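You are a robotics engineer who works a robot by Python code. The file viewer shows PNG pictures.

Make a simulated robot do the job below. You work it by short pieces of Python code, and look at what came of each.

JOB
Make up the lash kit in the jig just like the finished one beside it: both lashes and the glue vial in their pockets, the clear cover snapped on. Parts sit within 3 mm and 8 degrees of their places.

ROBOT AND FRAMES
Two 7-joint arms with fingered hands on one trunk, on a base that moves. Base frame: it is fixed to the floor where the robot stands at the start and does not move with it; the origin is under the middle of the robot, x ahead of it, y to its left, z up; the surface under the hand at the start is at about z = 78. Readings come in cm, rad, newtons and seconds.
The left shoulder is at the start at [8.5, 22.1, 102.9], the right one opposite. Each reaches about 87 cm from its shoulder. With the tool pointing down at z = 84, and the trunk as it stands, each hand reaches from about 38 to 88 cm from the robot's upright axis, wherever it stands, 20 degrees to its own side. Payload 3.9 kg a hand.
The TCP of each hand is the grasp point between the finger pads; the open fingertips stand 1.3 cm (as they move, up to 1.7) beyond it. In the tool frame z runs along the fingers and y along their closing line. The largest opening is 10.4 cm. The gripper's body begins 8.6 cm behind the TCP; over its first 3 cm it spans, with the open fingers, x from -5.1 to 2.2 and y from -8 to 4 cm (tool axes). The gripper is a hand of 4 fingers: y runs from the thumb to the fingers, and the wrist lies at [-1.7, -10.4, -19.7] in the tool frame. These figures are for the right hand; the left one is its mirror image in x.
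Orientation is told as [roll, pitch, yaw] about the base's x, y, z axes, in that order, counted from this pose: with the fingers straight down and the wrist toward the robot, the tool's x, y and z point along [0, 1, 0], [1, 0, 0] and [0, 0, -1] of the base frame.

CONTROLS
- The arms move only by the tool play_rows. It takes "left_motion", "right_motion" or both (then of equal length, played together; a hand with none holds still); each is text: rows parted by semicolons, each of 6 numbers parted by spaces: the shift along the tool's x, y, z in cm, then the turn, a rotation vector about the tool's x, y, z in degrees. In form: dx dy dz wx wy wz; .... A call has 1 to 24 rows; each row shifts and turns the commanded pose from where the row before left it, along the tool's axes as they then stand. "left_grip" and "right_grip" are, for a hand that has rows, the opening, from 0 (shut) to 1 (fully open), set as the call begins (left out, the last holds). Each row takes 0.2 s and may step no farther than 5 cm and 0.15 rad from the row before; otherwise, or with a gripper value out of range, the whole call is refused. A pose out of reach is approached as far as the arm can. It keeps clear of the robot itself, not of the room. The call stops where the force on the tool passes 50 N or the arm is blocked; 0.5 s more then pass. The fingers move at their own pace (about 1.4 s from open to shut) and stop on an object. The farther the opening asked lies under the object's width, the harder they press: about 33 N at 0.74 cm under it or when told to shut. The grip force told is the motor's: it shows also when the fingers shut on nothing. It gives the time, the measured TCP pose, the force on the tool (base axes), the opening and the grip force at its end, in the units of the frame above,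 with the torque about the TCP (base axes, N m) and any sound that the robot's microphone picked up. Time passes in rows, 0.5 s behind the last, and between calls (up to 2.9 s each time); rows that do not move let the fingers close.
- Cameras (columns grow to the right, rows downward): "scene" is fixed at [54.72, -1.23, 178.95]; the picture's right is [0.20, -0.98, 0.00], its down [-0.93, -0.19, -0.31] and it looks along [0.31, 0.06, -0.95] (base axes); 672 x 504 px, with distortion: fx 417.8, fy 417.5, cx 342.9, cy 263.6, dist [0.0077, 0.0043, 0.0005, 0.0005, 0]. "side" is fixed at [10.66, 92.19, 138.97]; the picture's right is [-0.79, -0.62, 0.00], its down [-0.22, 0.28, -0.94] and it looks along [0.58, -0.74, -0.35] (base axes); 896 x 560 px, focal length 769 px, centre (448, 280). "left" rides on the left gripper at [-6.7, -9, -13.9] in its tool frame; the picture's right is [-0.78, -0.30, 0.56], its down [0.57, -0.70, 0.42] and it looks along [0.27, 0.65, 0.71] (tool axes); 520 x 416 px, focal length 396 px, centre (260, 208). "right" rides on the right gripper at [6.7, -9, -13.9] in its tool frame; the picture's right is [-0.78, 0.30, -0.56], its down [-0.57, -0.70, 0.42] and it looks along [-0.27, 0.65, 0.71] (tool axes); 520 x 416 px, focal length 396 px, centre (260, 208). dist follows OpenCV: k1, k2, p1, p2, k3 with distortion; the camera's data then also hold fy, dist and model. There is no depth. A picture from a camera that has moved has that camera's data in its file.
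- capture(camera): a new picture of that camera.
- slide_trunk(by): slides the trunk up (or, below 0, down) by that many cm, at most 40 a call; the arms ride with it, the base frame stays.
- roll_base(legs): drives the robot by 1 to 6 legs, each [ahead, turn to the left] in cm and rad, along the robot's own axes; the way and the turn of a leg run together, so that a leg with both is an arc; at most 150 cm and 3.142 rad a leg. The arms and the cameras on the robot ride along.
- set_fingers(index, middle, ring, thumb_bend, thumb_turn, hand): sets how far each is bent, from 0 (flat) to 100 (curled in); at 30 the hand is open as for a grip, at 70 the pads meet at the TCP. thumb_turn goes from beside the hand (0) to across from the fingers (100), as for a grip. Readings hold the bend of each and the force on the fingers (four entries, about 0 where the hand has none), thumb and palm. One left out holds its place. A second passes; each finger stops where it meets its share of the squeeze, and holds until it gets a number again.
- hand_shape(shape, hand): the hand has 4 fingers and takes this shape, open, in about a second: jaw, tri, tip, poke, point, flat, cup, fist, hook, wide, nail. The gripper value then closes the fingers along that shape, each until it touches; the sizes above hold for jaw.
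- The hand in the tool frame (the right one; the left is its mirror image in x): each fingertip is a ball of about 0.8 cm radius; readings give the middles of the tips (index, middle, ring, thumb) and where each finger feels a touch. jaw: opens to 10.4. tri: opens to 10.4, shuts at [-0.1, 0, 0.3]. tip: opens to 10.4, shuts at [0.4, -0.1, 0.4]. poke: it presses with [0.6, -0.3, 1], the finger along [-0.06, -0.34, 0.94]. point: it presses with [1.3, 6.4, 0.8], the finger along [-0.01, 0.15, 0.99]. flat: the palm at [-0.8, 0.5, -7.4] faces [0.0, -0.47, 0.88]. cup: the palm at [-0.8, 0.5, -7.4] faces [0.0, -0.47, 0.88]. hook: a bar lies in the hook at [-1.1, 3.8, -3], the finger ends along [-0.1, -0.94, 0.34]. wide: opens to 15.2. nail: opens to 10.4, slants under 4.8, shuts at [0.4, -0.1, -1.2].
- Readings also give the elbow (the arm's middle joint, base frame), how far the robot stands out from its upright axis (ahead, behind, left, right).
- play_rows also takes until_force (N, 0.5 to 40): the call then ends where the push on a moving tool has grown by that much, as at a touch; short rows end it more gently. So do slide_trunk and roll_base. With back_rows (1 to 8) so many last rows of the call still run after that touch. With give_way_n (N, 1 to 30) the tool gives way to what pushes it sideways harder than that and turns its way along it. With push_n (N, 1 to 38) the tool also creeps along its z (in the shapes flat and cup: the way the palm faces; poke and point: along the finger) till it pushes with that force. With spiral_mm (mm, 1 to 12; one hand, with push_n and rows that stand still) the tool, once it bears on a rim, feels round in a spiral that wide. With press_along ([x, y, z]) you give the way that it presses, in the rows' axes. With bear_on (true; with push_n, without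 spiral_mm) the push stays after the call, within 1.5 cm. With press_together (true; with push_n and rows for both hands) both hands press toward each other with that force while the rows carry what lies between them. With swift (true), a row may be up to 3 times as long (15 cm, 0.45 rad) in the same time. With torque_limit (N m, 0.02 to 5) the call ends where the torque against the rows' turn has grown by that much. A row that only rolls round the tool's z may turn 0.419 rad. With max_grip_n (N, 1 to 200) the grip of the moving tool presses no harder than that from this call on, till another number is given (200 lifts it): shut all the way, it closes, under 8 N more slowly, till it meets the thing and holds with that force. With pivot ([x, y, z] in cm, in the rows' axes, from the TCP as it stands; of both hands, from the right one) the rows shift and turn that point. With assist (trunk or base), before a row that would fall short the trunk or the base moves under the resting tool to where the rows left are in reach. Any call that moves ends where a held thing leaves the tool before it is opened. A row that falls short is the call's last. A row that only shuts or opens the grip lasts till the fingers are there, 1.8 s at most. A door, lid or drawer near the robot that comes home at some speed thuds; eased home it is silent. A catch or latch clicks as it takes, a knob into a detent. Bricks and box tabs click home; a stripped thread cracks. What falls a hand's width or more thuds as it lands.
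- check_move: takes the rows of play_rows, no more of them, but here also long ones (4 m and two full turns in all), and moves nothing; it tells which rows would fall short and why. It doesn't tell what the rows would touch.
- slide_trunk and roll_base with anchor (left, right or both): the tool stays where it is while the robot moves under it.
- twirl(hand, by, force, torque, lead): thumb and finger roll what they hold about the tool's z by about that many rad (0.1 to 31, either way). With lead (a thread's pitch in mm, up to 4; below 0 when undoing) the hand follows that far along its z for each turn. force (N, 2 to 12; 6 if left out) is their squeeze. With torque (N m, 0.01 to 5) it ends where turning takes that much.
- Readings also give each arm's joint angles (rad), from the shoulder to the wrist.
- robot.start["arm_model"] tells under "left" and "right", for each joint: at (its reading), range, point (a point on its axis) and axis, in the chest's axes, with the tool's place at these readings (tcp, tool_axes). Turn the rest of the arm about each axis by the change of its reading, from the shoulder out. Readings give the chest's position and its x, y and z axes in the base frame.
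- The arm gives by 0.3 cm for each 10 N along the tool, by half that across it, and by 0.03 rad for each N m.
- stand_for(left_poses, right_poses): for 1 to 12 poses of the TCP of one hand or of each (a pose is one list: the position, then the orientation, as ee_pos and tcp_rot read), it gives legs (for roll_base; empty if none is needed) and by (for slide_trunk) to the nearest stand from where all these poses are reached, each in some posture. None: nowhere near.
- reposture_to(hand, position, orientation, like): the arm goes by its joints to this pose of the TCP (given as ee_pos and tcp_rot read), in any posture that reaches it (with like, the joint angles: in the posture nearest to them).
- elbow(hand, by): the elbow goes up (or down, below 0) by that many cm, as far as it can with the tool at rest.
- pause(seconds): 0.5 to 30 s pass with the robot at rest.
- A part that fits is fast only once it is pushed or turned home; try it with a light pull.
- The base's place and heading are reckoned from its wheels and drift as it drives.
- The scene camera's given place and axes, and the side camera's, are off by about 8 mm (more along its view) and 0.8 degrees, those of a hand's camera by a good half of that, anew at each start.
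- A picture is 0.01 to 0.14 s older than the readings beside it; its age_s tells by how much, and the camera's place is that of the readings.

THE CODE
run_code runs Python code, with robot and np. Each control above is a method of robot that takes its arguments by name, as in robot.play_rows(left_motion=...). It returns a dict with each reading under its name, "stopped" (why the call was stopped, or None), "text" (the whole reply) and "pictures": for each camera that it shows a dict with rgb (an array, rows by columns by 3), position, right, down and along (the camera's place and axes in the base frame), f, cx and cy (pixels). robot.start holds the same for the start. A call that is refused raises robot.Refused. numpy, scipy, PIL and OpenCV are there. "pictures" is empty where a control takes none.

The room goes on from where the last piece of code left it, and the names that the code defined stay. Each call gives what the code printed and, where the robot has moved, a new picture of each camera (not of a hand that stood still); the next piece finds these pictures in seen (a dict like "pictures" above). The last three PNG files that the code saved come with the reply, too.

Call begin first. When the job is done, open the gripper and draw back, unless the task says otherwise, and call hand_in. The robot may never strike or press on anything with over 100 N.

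Request:
begin()

```text
The code runs in /workdir/runs/start0.
time_s: 0.0
left_ee_pos: [56.86, 22.88, 100.28]
left_tcp_rot: [0.0, 0.0, 0.001]
left_wrist_force: [0.1, 0.0, 0.0]
left_wrist_torque: [-0.04, 0.03, -0.02]
left_width: 10.36
left_gripper_force: 0.2
left_shape: jaw
left_bend: [30.0, 30.0, 30.0, 30.0, 98.0]
left_finger forces: [0.0, 0.0, 0.0, 0.0, 0.0, 0.0]
left_fingertips: [[-1.22, 5.99, 0.29], [1.06, 6.01, 0.41], [3.59, 5.96, 0.01], [-0.03, -6.07, 0.17]]
left_joint angles: [0.841, 0.745, -0.145, 2.059, 0.789, -2.009, 0.679]
left_elbow: [29.99, 38.18, 91.83]
right_ee_pos: [51.42, -25.59, 104.33]
right_tcp_rot: [0.0, 0.0, -0.001]
right_wrist_force: [0.6, 0.2, 0.4]
right_wrist_torque: [-0.01, 0.01, 0.01]
right_width: 10.34
right_gripper_force: 0.1
right_shape: jaw
right_bend: [30.0, 30.0, 30.0, 30.0, 98.0]
right_finger forces: [0.1, 0.0, 0.0, 0.0, 0.1, 0.1]
right_fingertips: [[1.22, 5.87, 0.27], [-1.12, 6.02, 0.44], [-3.54, 5.89, -0.05], [-0.02, -6.0, 0.1]]
right_joint angles: [0.826, 1.026, -0.047, 2.201, 1.131, -2.009, 0.815]
right_elbow: [26.24, -44.12, 96.65]
trunk travel left (down, up): [-47.5, 46.5]
robot x, y, heading: [-0.01, -0.18, -0.003]
stands out: [64.6, 23.5, 45.9, 52.1]
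chest position: [-0.09, -0.03, 102.18]
chest axes: [[1.0, 0.0, -0.0002], [0.0, 1.0, 0.0], [0.0002, 0.0, 1.0]]
at 0 s; pictures: scene, right, left, side
```

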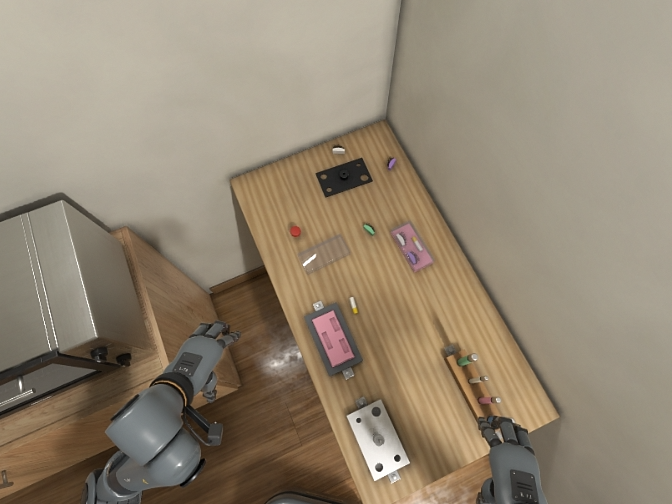

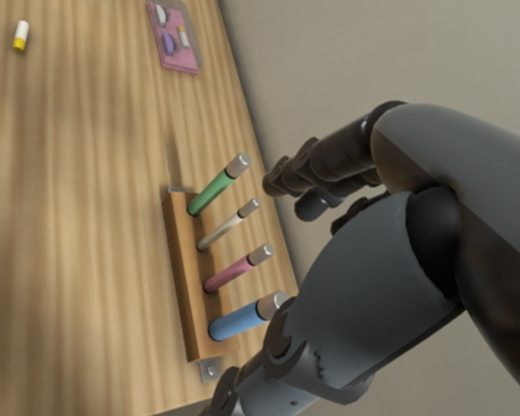

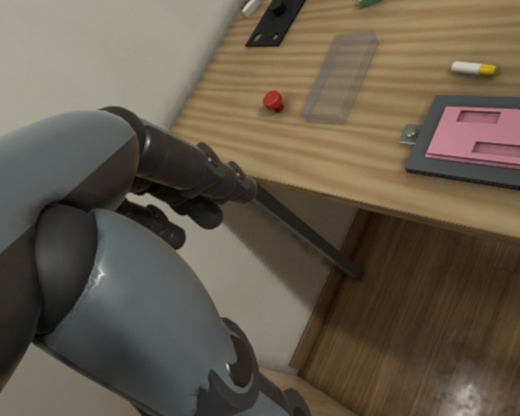

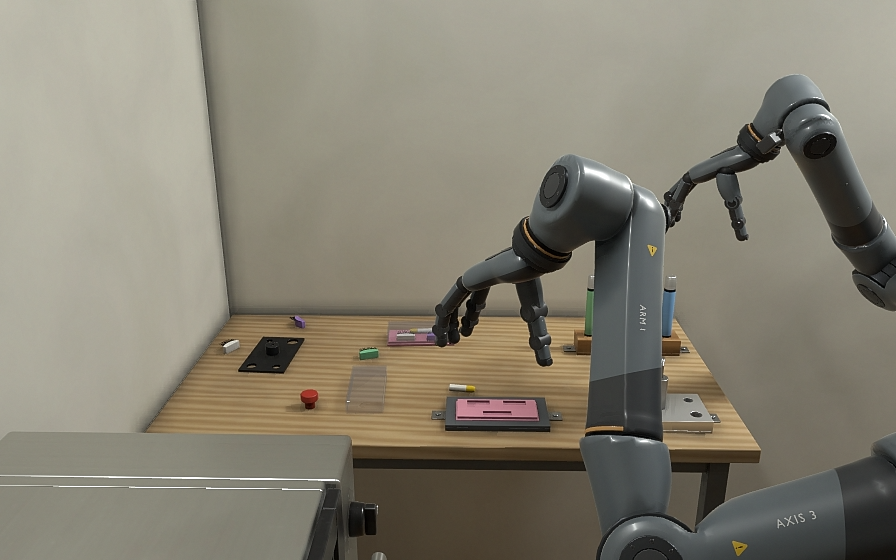

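```python
from PIL import Image
import numpy as np, json
st=robot.start
print(st.keys())
for k,v in st['pictures'].items():
    print(k,{a:(b if a!='rgb' else b.shape) for a,b in v.items()})
def crop(p,box,s,name):
    im=Image.fromarray(np.asarray(p['rgb']).astype(np.uint8)).crop(box)
    im=im.resize((int(im.width*s),int(im.height*s)),Image.BICUBIC); im.save(name)
P=st['pictures']
crop(P['scene'],(270,130,470,390),4.5,'a.png')
crop(P['side'],(200,290,580,450),3.5,'b.png')
crop(P['right'],(110,0,230,90),8,'c.png')
print(st['arm_model'])
```

```text
dict_keys(['stopped', 'text', 'time_s', 'left_ee_pos', 'left_tcp_rot', 'left_wrist_force', 'left_wrist_torque', 'left_width', 'left_gripper_force', 'left_shape', 'left_bend', 'left_finger forces', 'left_fingertips', 'left_joint angles', 'left_elbow', 'right_ee_pos', 'right_tcp_rot', 'right_wrist_force', 'right_wrist_torque', 'right_width', 'right_gripper_force', 'right_shape', 'right_bend', 'right_finger forces', 'right_fingertips', 'right_joint angles', 'right_elbow', 'trunk travel left (down, up)', 'robot x, y, heading', 'stands out', 'chest position', 'chest axes', 'pictures', 'arm_model'])
scene {'position': array([ 54.72,  -1.23, 178.95]), 'right': array([ 0.2004, -0.9797,  0.    ]), 'down': array([-0.9301, -0.1902, -0.3144]), 'along': array([ 0.308 ,  0.063 , -0.9493]), 'f': 417.8, 'cx': 342.9, 'cy': 263.6, 'fy': 417.5, 'dist': array([0.0077, 0.0043, 0.0005, 0.0005, 0.    ]), 'model': 'radial', 'age_s': 0.103, 'rgb': (504, 672, 3)}
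right {'position': array([ 42.4 , -18.95, 118.13]), 'right': array([ 0.2957, -0.7758,  0.5574]), 'down': array([-0.7015, -0.5725, -0.4246]), 'along': array([ 0.6484, -0.2654, -0.7135]), 'f': 395.6, 'cx': 260.0, 'cy': 208.0, 'age_s': 0.077, 'rgb': (416, 520, 3)}
left {'position': array([ 47.93,  16.26, 114.21]), 'right': array([-0.2963, -0.7758, -0.5572]), 'down': array([-0.7011,  0.5727, -0.4247]), 'along': array([ 0.6485,  0.2648, -0.7136]), 'f': 395.6, 'cx': 260.0, 'cy': 208.0, 'age_s': 0.096, 'rgb': (416, 520, 3)}
side {'position': array([ 10.66,  92.19, 138.97]), 'right': array([-0.7854, -0.6189,  0.    ]), 'down': array([-0.2173,  0.2757, -0.9364]), 'along': array([ 0.5795, -0.7355, -0.351 ]), 'f': 769.3, 'cx': 448.0, 'cy': 280.0, 'age_s': 0.085, 'rgb': (560, 896, 3)}
{'left': {'at': [0.84212, 0.74508, -0.14556, 2.05914, 0.78959, -2.0094, 0.67893], 'range': [[-1.15192, 2.96706], [-0.40143, 2.56563], [-2.56563, 2.56563], [0.03491, 2.51327], [-2.86234, 2.86234], [-2.00713, 2.00713], [-3.00197, 3.00197]], 'point': [[6.98, 15.36, 0.01], [8.51, 22.1, 0.66], [14.36, 27.21, -3.21], [30.09, 38.15, -10.39], [36.19, 33.04, -2.36], [46.4, 24.65, 17.65], [49.71, 24.65, 13.26]], 'axis': [[0.0001, -0.9553, -0.2955], [0.6658, -0.2205, 0.7128], [-0.6734, -0.589, 0.4468], [0.2214, -0.7373, -0.6382], [-0.307, 0.5685, -0.7633], [-0.5014, -0.7783, -0.378], [-0.6019, -0.0001, 0.7986]], 'slides': [False, False, False, False, False, False, False], 'tcp': [56.84, 22.97, -2.0], 'tool_axes': [[-0.0001, 1.0, 0.0001], [1.0, 0.0001, 0.0001], [0.0001, 0.0001, -1.0]]}, 'right': {'at': [0.82572, 1.02573, -0.04625, 2.20138, 1.13115, -2.00852, 0.81524], 'range': [[-1.15192, 2.96706], [-0.40143, 2.56563], [-2.56563, 2.56563], [0.03491, 2.51327], [-2.86234, 2.86234], [-2.00713, 2.00713], [-3.00197, 3.00197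]], 'point': [[6.98, -15.35, 0.01], [8.49, -22.11, 0.64], [13.26, -28.91, -1.86], [26.48, -44.05, -5.69], [31.66, -38.32, 2.56], [40.82, -27.26, 21.77], [44.13, -27.26, 17.37]], 'axis': [[-0.0001, -0.9553, 0.2955], [-0.6779, -0.2172, -0.7024], [0.5499, -0.7839, -0.2883], [-0.4561, -0.571, 0.6827], [0.2409, 0.6593, 0.7123], [0.5812, -0.6858, 0.4382], [0.602, -0.0001, -0.7985]], 'slides': [False, False, False, False, False, False, False], 'tcp': [51.27, -25.58, 2.11], 'tool_axes': [[0.0001, 1.0, 0.0], [1.0, -0.0001, 0.0002], [0.0002, 0.0, -1.0]]}}
at 0 s; pictures: a.png, b.png, c.png
```

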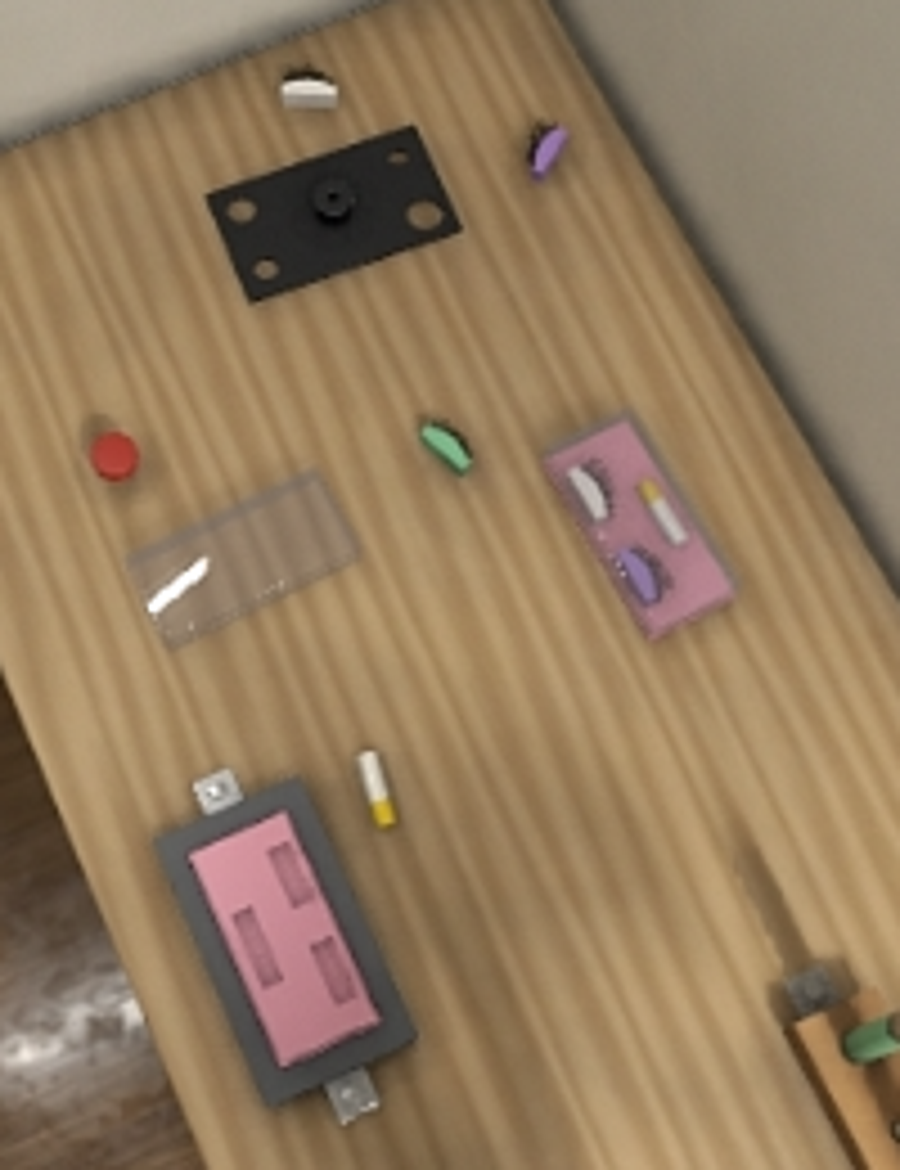

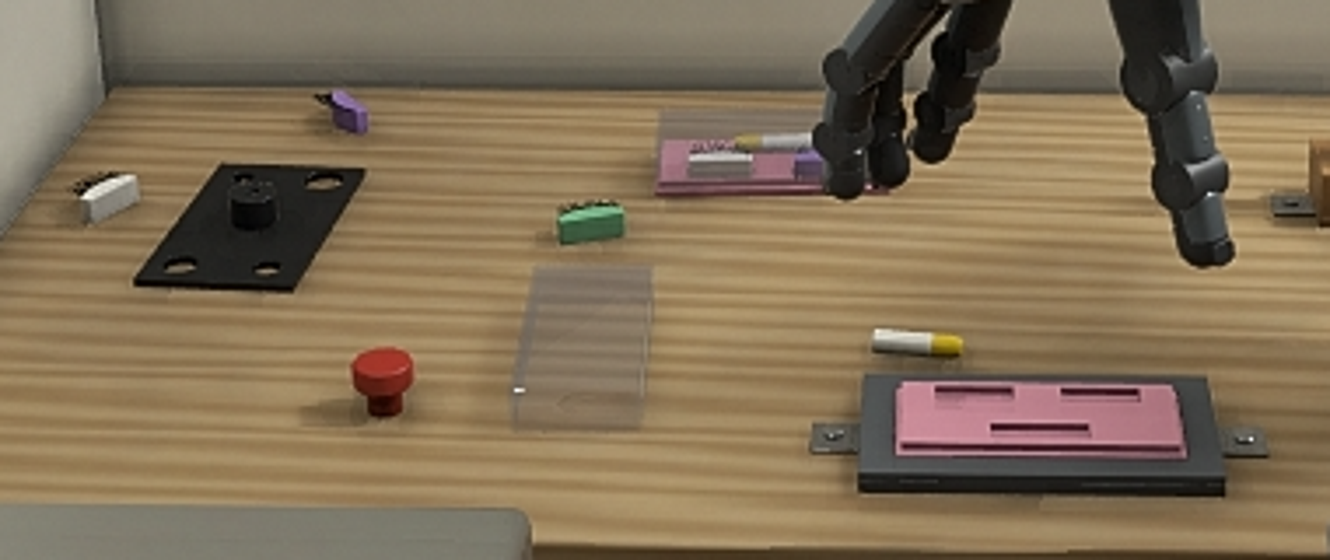

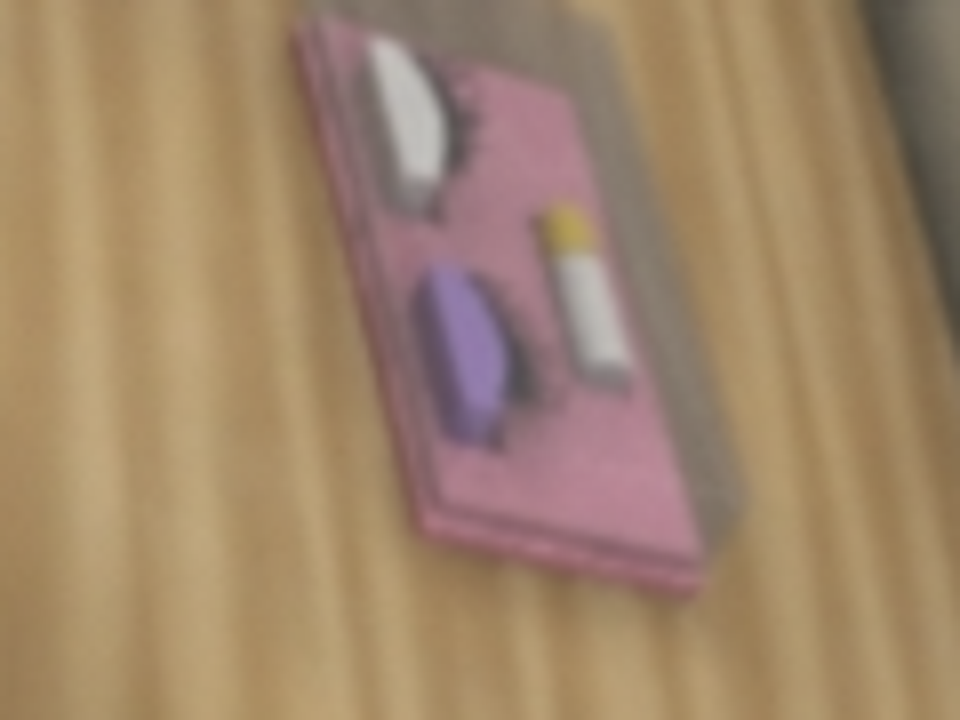

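```python
import cv2
from scipy.spatial.transform import Rotation as Rot
def ray(p,u,v):
    if 'dist' in p:
        K=np.array([[p['f'],0,p['cx']],[0,p.get('fy',p['f']),p['cy']],[0,0,1]])
        x,y=cv2.undistortPoints(np.array([[[u,v]]],float),K,np.array(p['dist']))[0,0]
    else:
        x=(u-p['cx'])/p['f']; y=(v-p['cy'])/p['f']
    d=np.array(p['right'])*x+np.array(p['down'])*y+np.array(p['along'])
    return np.array(p['position'],float), d/np.linalg.norm(d)
def bp(p,u,v,z=78.):
    o,d=ray(p,u,v); return o+d*(z-o[2])/d[2]
def proj(p,X):
    X=np.atleast_2d(np.array(X,float))-np.array(p['position'])
    x=X@p['right']/(X@p['along']); y=X@p['down']/(X@p['along'])
    if 'dist' in p:
        k1,k2,p1,p2,k3=p['dist']; r2=x*x+y*y; c=1+k1*r2+k2*r2*r2+k3*r2**3
        x,y=x*c+2*p1*x*y+p2*(r2+2*x*x), y*c+p1*(r2+2*y*y)+2*p2*x*y
    return np.stack([p['cx']+p['f']*x,p['cy']+p.get('fy',p['f'])*y],1)
def tri(obs):
    A=np.zeros((3,3));b=np.zeros(3)
    for p,u,v in obs:
        o,d=ray(p,u,v);M=np.eye(3)-np.outer(d,d);A+=M;b+=M@o
    X=np.linalg.solve(A,b)
    return X,[np.round(proj(p,X)[0]-[u,v],1) for p,u,v in obs]
np.set_printoptions(precision=2,suppress=True,linewidth=160)
S=P['scene'];Sd=P['side']
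def a(u,v): return (270+u/4.5-.5,130+v/4.5-.5)
def b(u,v): return (200+u/3.5-.5,290+v/3.5-.5)
for n,pa,pb in [('white',(310,92),(112,190)),('purple',(548,152),(348,103)),('green',(446,447),(591,215)),('red',(115,456),(383,360)),('vial',(377,789),(917,342)),('tray1',(190,856),(897,442)),('tray2',(286,811),(903,383)),('tray3',(378,1020),(1172,385)),('tray4',(282,1065),(1185,445)),('plate',(207,196),(135,281)),('plate',(461,228),(366,170))]:
    print(n,tri([(S,*a(*pa)),(Sd,*b(*pb))]), bp(S,*a(*pa),79))
for n,uv in [('tFL',(230,179)),('tBL',(387,120)),('tBR',(559,417)),('tFR',(365,504)),('cover',(323,253)),('kit',(412,246)),('holder',(470,380)),('mold',(378,440)),('cab1',(128,227)),('cab2',(240,386))]:
    print(n,bp(S,*uv))
```

```text
white (array([121.96,  14.35,  76.93]), [array([-1.8, -4.1]), array([6.1, 2.9])]) [119.41  13.28  79.  ]
purple (array([120.63,  -1.07,  77.11]), [array([-1.7, -4.3]), array([6. , 2.6])]) [118.16  -1.76  79.  ]
green (array([99.39,  1.37, 77.51]), [array([-1.4, -3.7]), array([5.5, 1.9])]) [97.79  0.78 79.  ]
red (array([94.49, 20.05, 78.71]), [array([-1.6, -3.8]), array([6.3, 2.4])]) [93.43 19.32 79.  ]
vial (array([78.41,  1.26, 77.24]), [array([-1.1, -3.2]), array([5. , 1.2])]) [77.27  0.8  79.  ]
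tray1 (array([72.53, 10.44, 78.22]), [array([-1.1, -3.3]), array([5.4, 1.3])]) [71.66  9.91 79.  ]
tray2 (array([75.92,  5.81, 77.94]), [array([-0.9, -2.7]), array([4.3, 1.1])]) [75.09  5.38 79.  ]
tray3 (array([65.94, -1.28, 78.24]), [array([-0.9, -3. ]), array([4.6, 0.8])]) [65.22 -1.62 79.  ]
tray4 (array([62.59,  3.14, 78.42]), [array([-0.8, -2.7]), array([4.3, 0.7])]) [61.98  2.81 79.  ]
plate (array([113.82,  19.22,  76.11]), [array([-1.8, -4. ]), array([6.4, 2.9])]) [111.05  17.89  79.  ]
plate (array([114.62,   3.22,  76.27]), [array([-1.5, -3.8]), array([5.5, 2.3])]) [111.97   2.48  79.  ]
tFL [105.14  40.51  78.  ]
tBL [132.58   1.78  78.  ]
tBR [ 61.47 -49.68  78.  ]
tFR [35.51 -9.95 78.  ]
cover [89.26 11.05 78.  ]
kit [ 95.74 -11.04  78.  ]
holder [ 65.44 -29.2   78.  ]
mold [ 48.44 -10.49  78.  ]
cab1 [86.11 62.6  78.  ]
cab2 [53.4  22.85 78.  ]
at 0 s; pictures: none, as the robot has not moved
```

```python
crop(P['scene'],(0,130,420,504),2.8,'a.png')
crop(P['left'],(0,0,520,416),2,'b.png')
crop(P['side'],(0,280,896,560),1.6,'c.png')
```

```text
at 0 s; pictures: a.png, b.png, c.png
```

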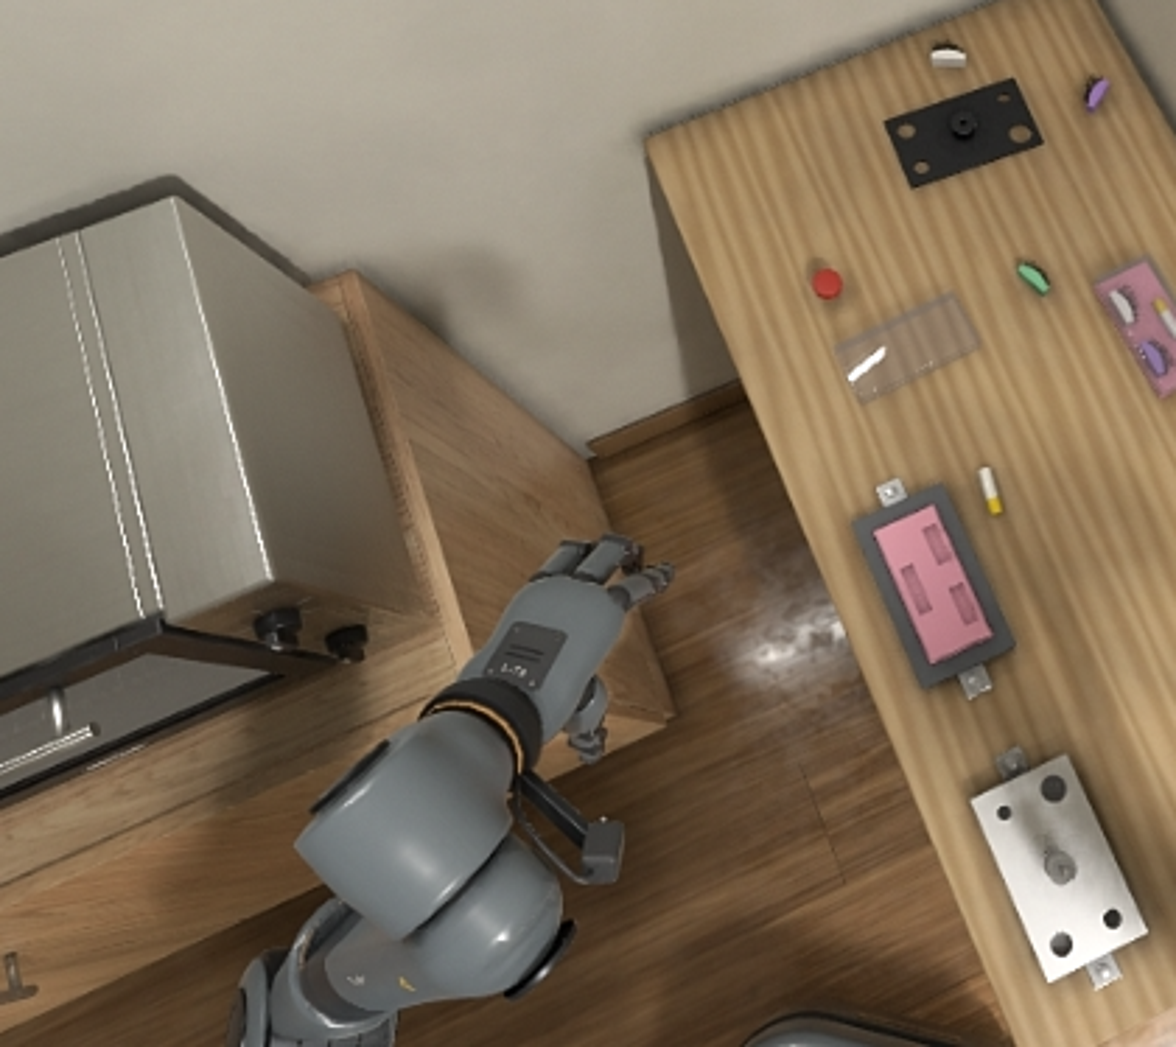

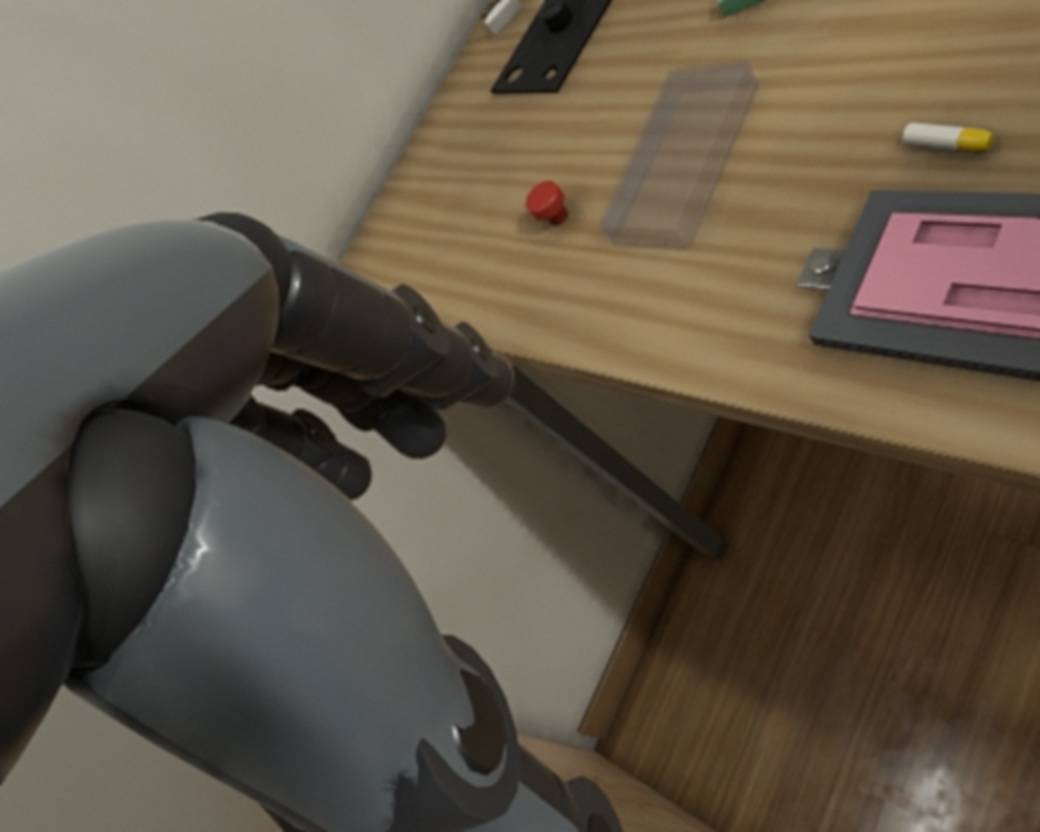

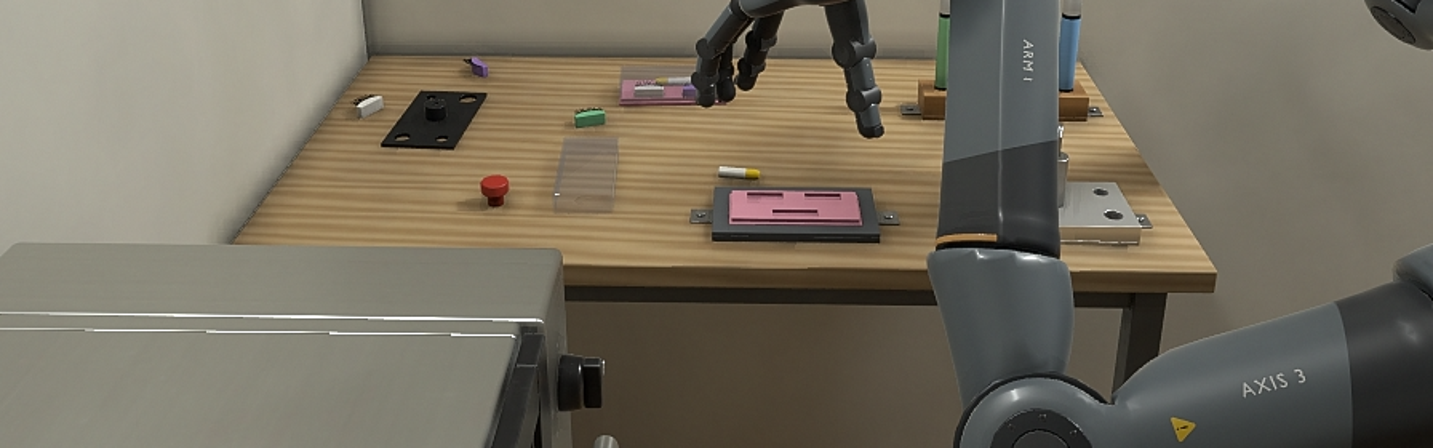

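```python
def c(u,v): return (u/2.8-.5,130+v/2.8-.5)
th=np.radians(36); U=np.array([np.cos(th),np.sin(th),0]); V=np.array([-np.sin(th),np.cos(th),0])
def uv(X): return np.array([X@U,X@V,X[2]])
for n,p,z in [('cab floor front',(675,715),0),('cab floor back',(590,460),0),('wall floor',(750,400),0),('base front',(820,1015),25),('base front',(820,1015),10),('tFL',(645,138),78),('tFR',(1010,1035),78)]+[('cabtop',(357,270),z) for z in (70,75,80,85,90)]+[('oventop back',(175,197),z) for z in (100,105,110,115)]+[('oventop front',(272,580),z) for z in (100,105,110,115)]:
    X=bp(S,*c(*p),z);print(n,X,uv(X))
print(tri([(S,*c(272,580)),(Sd,562/1.6,280+250/1.6)]))
for n,X in [('white',[120,13.5,78]),('purple',[119,-1.5,78]),('tray',[68.5,4,78]),('tBL',[132.6,1.8,78]),('tBR',[61.5,-49.7,78]),('tFR',[35.5,-10,78]),('cover',[89.3,11,78]),('kit',[95.7,-11,78])]:
    print(n,uv(np.array(X,float)))
print(robot.stand_for(right_poses=[[120,13.5,80,0,0,0.6],[119,-1.5,80,0,0,0.3]]))
print(robot.stand_for(left_poses=[[120,13.5,80,0,0,0.],[119,-1.5,80,0,0,0.]]))
```

```text
cab floor front [52.87 41.35  0.  ] [67.07  2.38  0.  ]
cab floor back [87.35 65.1   0.  ] [108.93   1.32   0.  ]
wall floor [101.95  42.98   0.  ] [107.74 -25.15   0.  ]
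base front [24.05  9.43 25.  ] [25.   -6.51 25.  ]
base front [21.07 10.47 10.  ] [23.2  -3.91 10.  ]
tFL [105.19  40.57  78.  ] [108.95 -29.01  78.  ]
tFR [36.2  -8.78 78.  ] [ 24.13 -28.38  78.  ]
cabtop [88.85 68.05 70.  ] [111.88   2.83  70.  ]
cabtop [87.28 64.87 75.  ] [108.75   1.18  75.  ]
cabtop [85.72 61.69 80.  ] [105.61  -0.47  80.  ]
cabtop [84.15 58.51 85.  ] [102.47  -2.12  85.  ]
cabtop [82.59 55.33 90.  ] [99.34 -3.78 90.  ]
oventop back [ 82.35  64.32 100.  ] [104.43   3.63 100.  ]
oventop back [ 80.6   60.17 105.  ] [100.57   1.3  105.  ]
oventop back [ 78.85  56.02 110.  ] [ 96.71  -1.03 110.  ]
oventop back [ 77.1   51.87 115.  ] [ 92.86  -3.36 115.  ]
oventop front [ 56.93  46.4  100.  ] [ 73.33   4.07 100.  ]
oventop front [ 56.79  43.38 105.  ] [ 71.45   1.71 105.  ]
oventop front [ 56.65  40.36 110.  ] [ 69.56  -0.64 110.  ]
oventop front [ 56.51  37.35 115.  ] [ 67.67  -3.   115.  ]
(array([57.29, 47.43, 98.77]), [array([-0.8, -1.9]), array([4. , 1.4])])
white [105.02 -59.61  78.  ]
purple [ 95.39 -71.16  78.  ]
tray [ 57.77 -37.03  78.  ]
tBL [108.33 -76.48  78.  ]
tBR [ 20.54 -76.36  78.  ]
tFR [ 22.84 -28.96  78.  ]
cover [ 78.71 -43.59  78.  ]
kit [ 70.96 -65.15  78.  ]
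{'stopped': None, 'text': 'legs: [[0.0, 0.278], [54.6, 0.0], [0.0, -0.278]]\nby: 0.0', 'legs': [[0.0, 0.278], [54.6, 0.0], [0.0, -0.278]], 'by': 0.0, 'pictures': {}}
{'stopped': None, 'text': 'legs: [[0.0, 0.244], [61.85, 0.0], [0.0, -0.506]]\nby: 0.0', 'legs': [[0.0, 0.244], [61.85, 0.0], [0.0, -0.506]], 'by': 0.0, 'pictures': {}}
at 0 s; pictures: scene, side
```

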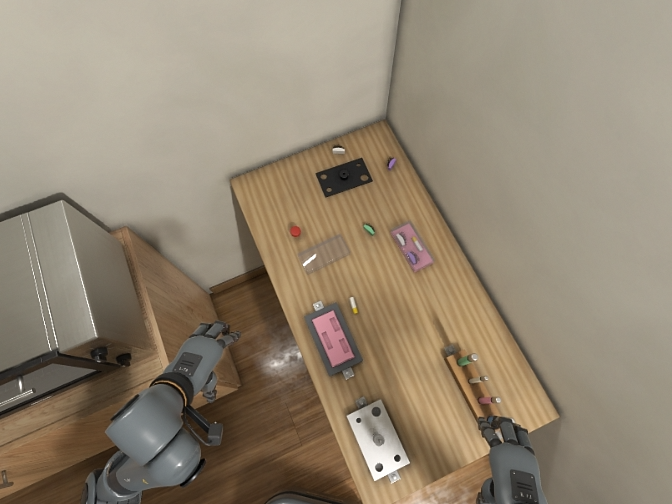

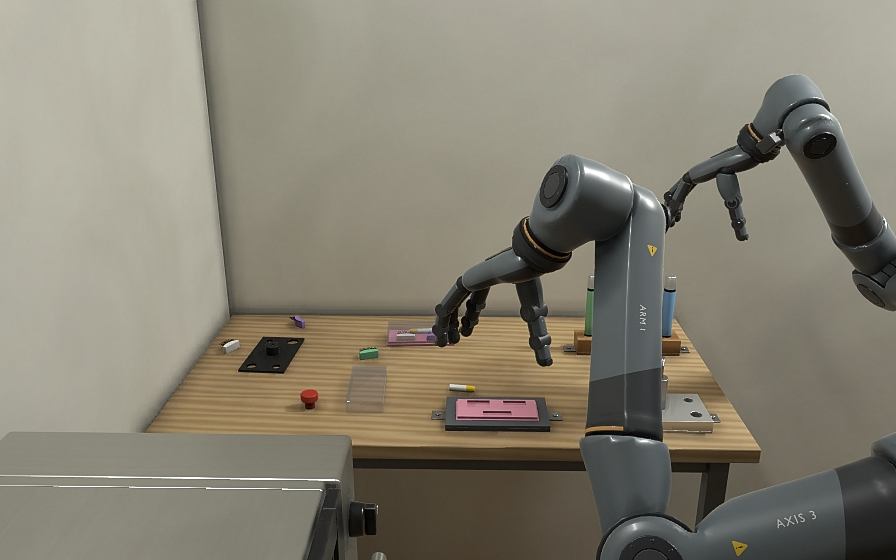

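```python
import time
R0=np.array([[0,1,0],[1,0,0],[0,0,-1]],float).T
def rpy2R(r): return Rot.from_euler('xyz',r).as_matrix()@R0
def R2rpy(R): return Rot.from_matrix(R@R0.T).as_euler('xyz')
ST={}
def upd(r):
    for k,v in r.items():
        if k not in('pictures','text'): ST[k]=v
    return r
upd(robot.start)
def pose(h): return np.array(ST[h+'_ee_pos'],float), rpy2R(ST[h+'_tcp_rot'])
def mkrows(p0,Ra,p1,Rb,step=4.0,astep=0.13,n=None):
    rv=Rot.from_matrix(Ra.T@Rb).as_rotvec()
    if n is None: n=max(1,int(np.ceil(max(np.linalg.norm(p1-p0)/step,np.linalg.norm(rv)/astep))))
    rows=[];R=Ra.copy();d=(p1-p0)/n
    for i in range(n):
        rows.append(np.r_[R.T@d,np.degrees(rv/n)]); R=R@Rot.from_rotvec(rv/n).as_matrix()
    return rows
def txt(rows): return '; '.join(' '.join('%.4f'%x for x in r) for r in rows)
def brief(h):
    print(h,'pos',np.array(ST[h+'_ee_pos']),'uv',uv(np.array(ST[h+'_ee_pos'])),'rpy°',np.degrees(ST[h+'_tcp_rot']),'F',ST[h+'_wrist_force'],'w',ST[h+'_width'],'g',ST[h+'_gripper_force'],'elb uv',uv(np.array(ST[h+'_elbow'])),'stop',ST['stopped'])
r=upd(robot.slide_trunk(by=20)); print(r['text'])
```

```text
time_s: 3.0
left_ee_pos: [56.8, 23.05, 119.98]
left_tcp_rot: [0.0, 0.002, 0.001]
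left_wrist_force: [-0.7, -1.1, -0.5]
left_wrist_torque: [0.04, -0.02, -0.03]
left_width: 10.36
left_gripper_force: 0.1
left_shape: jaw
left_bend: [30.0, 30.0, 30.0, 30.0, 98.0]
left_finger forces: [0.0, 0.0, 0.0, 0.0, 0.0, 0.0]
left_fingertips: [[-1.22, 5.99, 0.29], [1.06, 6.01, 0.41], [3.59, 5.96, 0.01], [-0.03, -6.07, 0.17]]
left_joint angles: [0.845, 0.747, -0.145, 2.058, 0.792, -2.011, 0.681]
left_elbow: [30.15, 38.19, 111.77]
right_ee_pos: [51.3, -25.64, 124.21]
right_tcp_rot: [0.0, 0.002, -0.001]
right_wrist_force: [-0.6, 0.5, 0.2]
right_wrist_torque: [0.0, 0.01, -0.04]
right_width: 10.34
right_gripper_force: 0.0
right_shape: jaw
right_bend: [30.0, 30.0, 30.0, 30.0, 98.0]
right_finger forces: [0.1, 0.0, 0.0, 0.0, 0.0, 0.0]
right_fingertips: [[1.22, 5.87, 0.27], [-1.12, 6.02, 0.44], [-3.5, 6.01, -0.06], [-0.02, -6.0, 0.1]]
right_joint angles: [0.829, 1.026, -0.049, 2.199, 1.134, -2.009, 0.817]
right_elbow: [26.65, -44.1, 116.45]
trunk travel left (down, up): [-67.5, 26.5]
robot x, y, heading: [-0.01, -0.18, -0.003]
stands out: [64.7, 23.5, 45.9, 52.1]
chest position: [0.17, -0.04, 122.05]
chest axes: [[1.0, 0.0, -0.0007], [0.0, 1.0, 0.0], [0.0007, 0.0, 1.0]]
at 3 s; pictures: scene, right, left, side
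```

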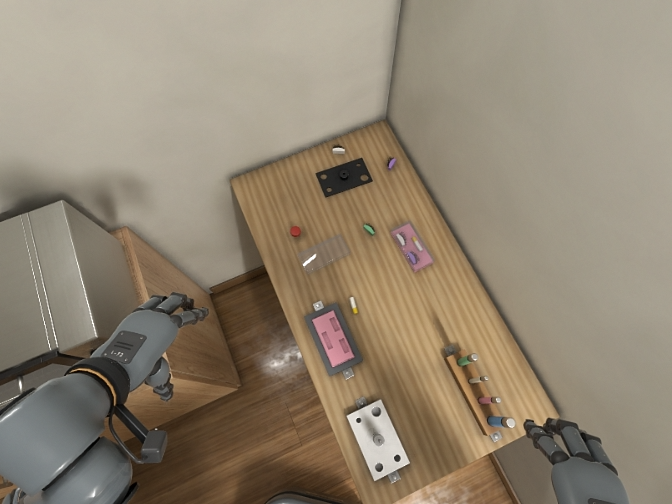

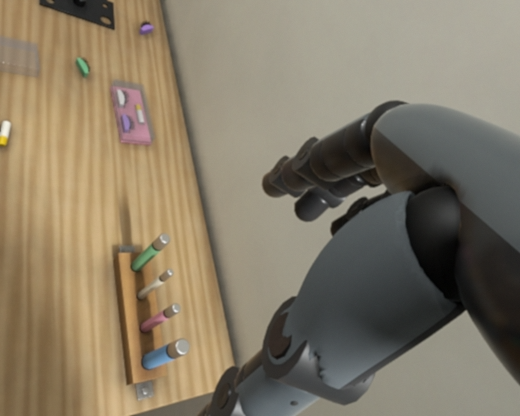

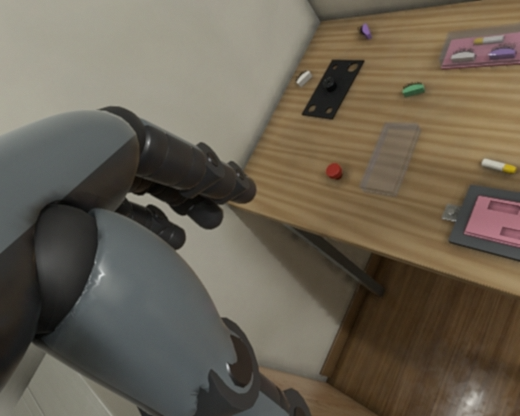

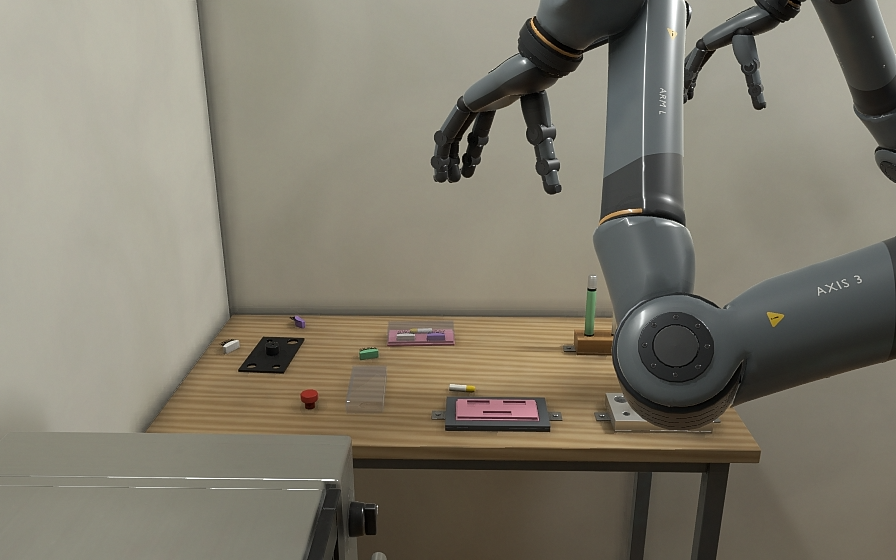

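```python
def grip(h,g,n=1,**kw):
    r=upd(robot.play_rows(**{h+'_motion':'; '.join(['0 0 0 0 0 0']*n),h+'_grip':g},**kw)); return r
def tips(h): print(h,ST[h+'_shape'],'w',ST[h+'_width'],'bend',ST[h+'_bend'],'tips',ST[h+'_fingertips'],'ff',ST[h+'_finger forces'],'g',ST[h+'_gripper_force'])
ims=[];ims2=[]
for sh in ['tip','nail']:
    upd(robot.hand_shape(shape=sh,hand='left')); tips('left')
    for g in [0.5,0.35,0.2,0.1]:
        r=grip('left',g); tips('left')
        pics=r['pictures']
        if g in(0.35,0.1):
            s=robot.capture(camera='side')['pictures']['side']; l=robot.capture(camera='left')['pictures']['left']
            ims.append(np.array(Image.fromarray(s['rgb']).crop((400,0,620,220)).resize((550,550),Image.BICUBIC))); ims2.append(l['rgb'])
print(pics.keys())
Image.fromarray(np.vstack([np.hstack(ims[:2]),np.hstack(ims[2:])])).save('a.png')
Image.fromarray(np.vstack([np.hstack(ims2[:2]),np.hstack(ims2[2:])])).save('b.png')
```

```text
left tip w 9.83 bend [32.0, 92.0, 93.0, 30.0, 98.0] tips [[-1.16, 5.78, 0.32], [1.09, -0.28, -4.4], [2.96, -0.8, -5.12], [-0.03, -6.07, 0.17]] ff [0.0, 0.0, 0.0, 0.0, 0.0, 0.1] g 0.1
left tip w 5.13 bend [50.0, 93.0, 95.0, 51.0, 100.0] tips [[-1.03, 3.27, 0.54], [1.08, -0.43, -4.64], [2.93, -0.72, -5.41], [0.03, -3.54, 0.32]] ff [0.0, 0.0, 0.0, 0.0, 0.0, 0.1] g 0.0
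left tip w 3.72 bend [58.0, 93.0, 95.0, 55.0, 100.0] tips [[-0.94, 2.35, 0.42], [1.06, -0.43, -4.47], [2.93, -0.72, -5.41], [0.0, -2.67, 0.23]] ff [0.1, 0.0, 0.0, 0.0, 0.1, 0.1] g 0.0
left tip w 1.78 bend [69.0, 94.0, 96.0, 64.0, 100.0] tips [[-0.86, 1.06, 0.29], [1.07, -0.38, -4.67], [2.93, -0.76, -5.57], [-0.07, -1.14, 0.0]] ff [0.1, 0.0, 0.0, 0.0, 0.1, 0.0] g 0.0
left tip w 0.96 bend [71.0, 93.0, 96.0, 67.0, 100.0] tips [[-0.73, 0.8, 0.26], [1.07, -0.38, -4.67], [2.93, -0.76, -5.57], [0.05, -0.9, 0.25]] ff [0.0, 0.0, 0.0, 0.0, 0.0, 0.0] g 0.0
left nail w 10.12 bend [31.0, 93.0, 95.0, 31.0, 98.0] tips [[-1.2, 5.71, 0.32], [1.14, -0.39, -4.59], [3.1, -0.68, -5.41], [-0.01, -5.88, 0.14]] ff [0.0, 0.0, 0.1, 0.0, 0.0, 0.1] g 0.0
left nail w 5.26 bend [58.0, 93.0, 95.0, 40.0, 100.0] tips [[-0.97, 3.2, -0.87], [1.14, -0.39, -4.59], [3.1, -0.68, -5.41], [-0.06, -3.38, -0.97]] ff [0.0, 0.0, 0.0, 0.0, 0.0, 0.1] g 0.1
left nail w 3.52 bend [68.0, 93.0, 95.0, 48.0, 100.0] tips [[-0.86, 2.43, -1.21], [1.06, -0.29, -4.6], [3.1, -0.68, -5.41], [-0.06, -2.63, -1.26]] ff [0.0, 0.0, 0.0, 0.0, 0.0, 0.0] g 0.0
left nail w 2.13 bend [72.0, 93.0, 95.0, 50.0, 100.0] tips [[-0.85, 1.71, -1.16], [1.06, -0.41, -4.45], [2.96, -0.72, -5.22], [-0.14, -1.87, -1.29]] ff [0.0, 0.0, 0.0, 0.0, 0.0, 0.0] g 0.1
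left nail w 0.94 bend [74.0, 93.0, 95.0, 50.0, 100.0] tips [[-0.85, 1.14, -1.22], [1.16, -0.38, -4.64], [3.04, -0.69, -5.34], [0.06, -1.25, -1.42]] ff [0.0, 0.1, 0.0, 0.1, 0.0, 0.0] g 0.1
dict_keys([])
at 16 s; pictures: scene, left, side, a.png, b.png
```

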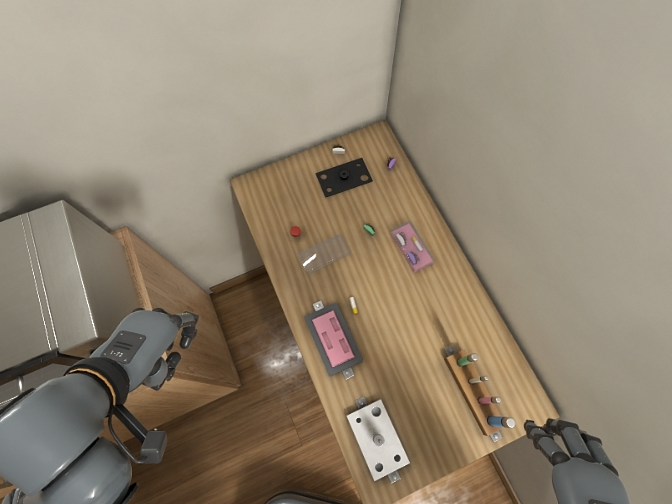

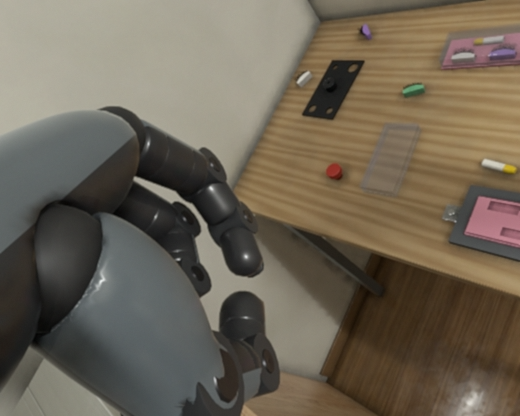

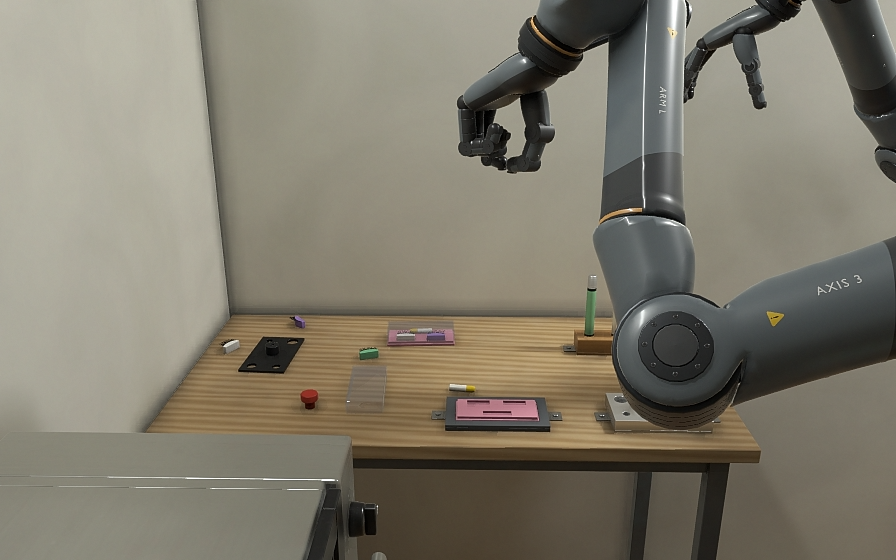

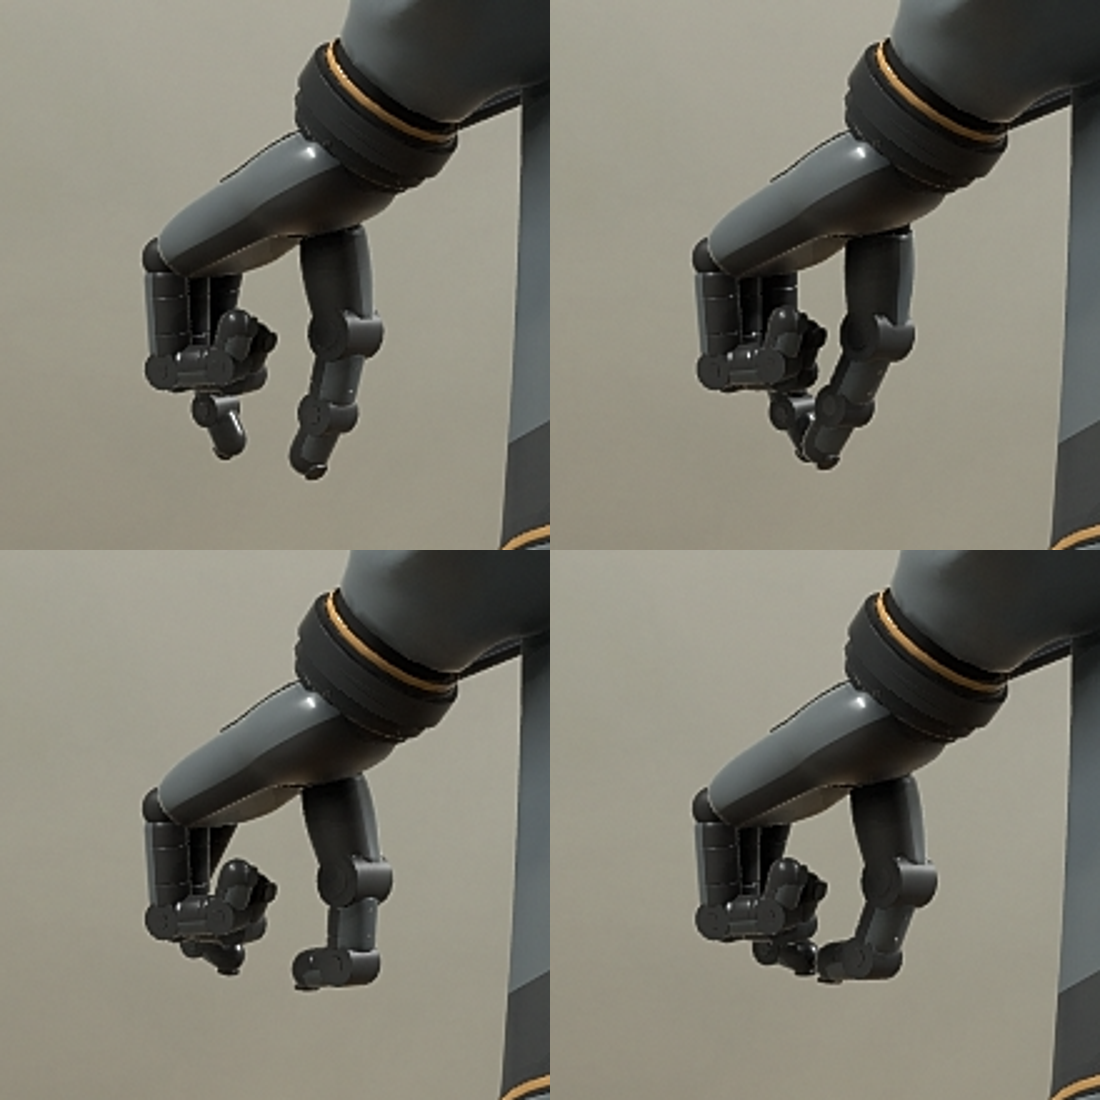

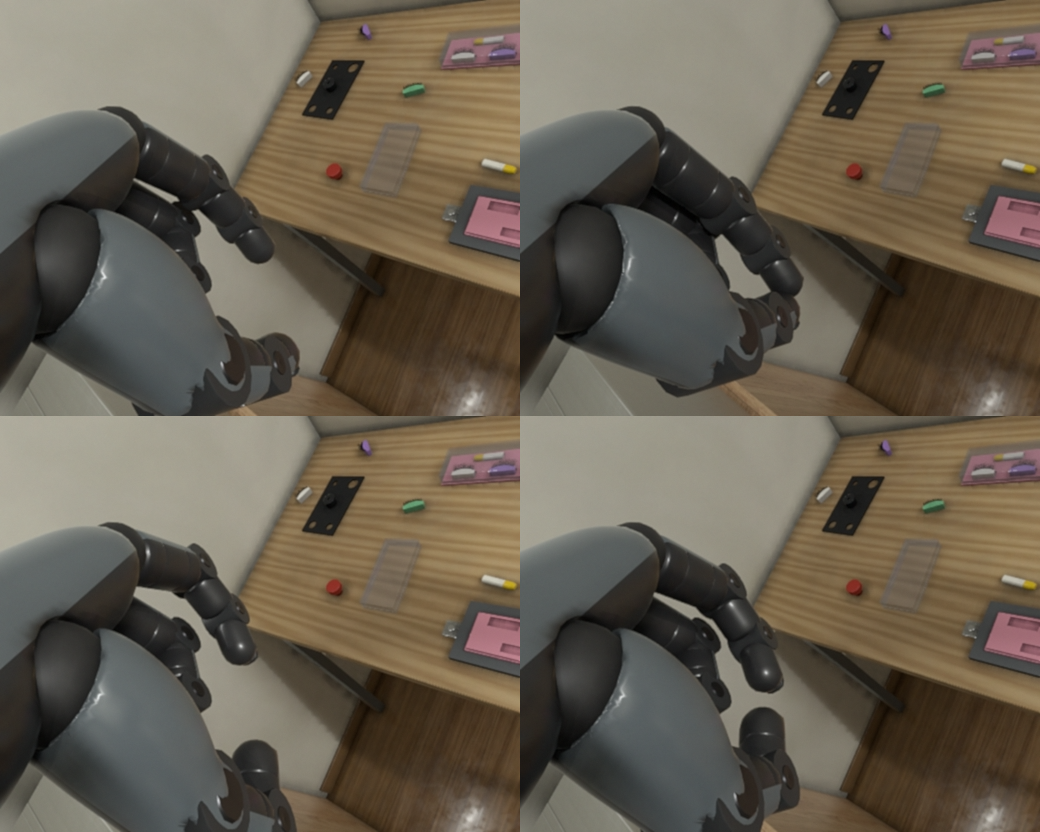

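```python
upd(robot.hand_shape(shape='tri',hand='left')); 
for g in [0.5,0.3,0.12]:
    grip('left',g); tips('left')
s=robot.capture(camera='side')['pictures']['side']; crop(s,(400,0,620,220),3,'b.png')
r=upd(robot.roll_base(legs=[[0,0.40],[22,0]])); print(r['text'])
```

```text
left tri w 5.23 bend [50.0, 50.0, 95.0, 51.0, 100.0] tips [[-1.03, 3.35, 0.4], [1.08, 3.38, 0.4], [3.04, -0.69, -5.34], [0.03, -3.44, 0.32]] ff [0.1, 0.1, 0.0, 0.0, 0.0, 0.0] g 0.0
left tri w 2.9 bend [58.0, 58.0, 95.0, 59.0, 100.0] tips [[-0.88, 2.38, 0.37], [1.1, 2.26, 0.42], [3.04, -0.69, -5.34], [0.03, -2.38, 0.33]] ff [0.0, 0.0, 0.1, 0.0, 0.0, 0.1] g 0.0
left tri w 1.22 bend [64.0, 66.0, 95.0, 65.0, 100.0] tips [[-0.86, 1.45, 0.42], [1.13, 1.33, 0.4], [3.04, -0.69, -5.34], [-0.04, -1.29, 0.07]] ff [0.0, 0.0, 0.0, 0.0, 0.1, 0.0] g 0.0
time_s: 24.3
left_ee_pos: [63.9, 51.78, 120.08]
left_tcp_rot: [0.0, 0.001, 0.4]
left_wrist_force: [0.5, 0.7, 0.2]
left_wrist_torque: [-0.02, 0.05, -0.03]
left_width: 1.16
left_gripper_force: 0.0
left_shape: tri
left_bend: [65.0, 66.0, 95.0, 65.0, 100.0]
left_finger forces: [0.0, 0.0, 0.0, 0.0, 0.0, 0.1]
left_fingertips: [[-0.86, 1.45, 0.42], [1.15, 1.44, 0.38], [3.04, -0.69, -5.34], [0.0, -1.51, 0.31]]
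left_joint angles: [0.846, 0.747, -0.145, 2.058, 0.792, -2.011, 0.679]
left_elbow: [33.22, 55.3, 111.87]
right_ee_pos: [77.6, 4.93, 124.1]
right_tcp_rot: [0.0, 0.003, 0.398]
right_wrist_force: [0.0, -0.1, 0.4]
right_wrist_torque: [-0.02, 0.04, 0.0]
right_width: 10.34
right_gripper_force: 0.0
right_shape: jaw
right_bend: [30.0, 30.0, 30.0, 30.0, 98.0]
right_finger forces: [0.0, 0.1, 0.0, 0.0, 0.0, 0.1]
right_fingertips: [[1.22, 5.87, 0.27], [-1.12, 6.02, 0.44], [-3.5, 6.01, -0.06], [-0.02, -6.0, 0.1]]
right_joint angles: [0.831, 1.028, -0.047, 2.199, 1.134, -2.011, 0.817]
right_elbow: [62.0, -21.53, 116.36]
trunk travel left (down, up): [-67.3, 26.7]
robot x, y, heading: [20.05, 8.2, 0.397]
stands out: [62.5, 24.2, 45.9, 52.1]
chest position: [20.47, 8.55, 122.0]
chest axes: [[0.9215, 0.3883, -0.0018], [-0.3883, 0.9215, 0.0001], [0.0017, 0.0007, 1.0]]
at 24 s; pictures: scene, right, left, side, b.png
```

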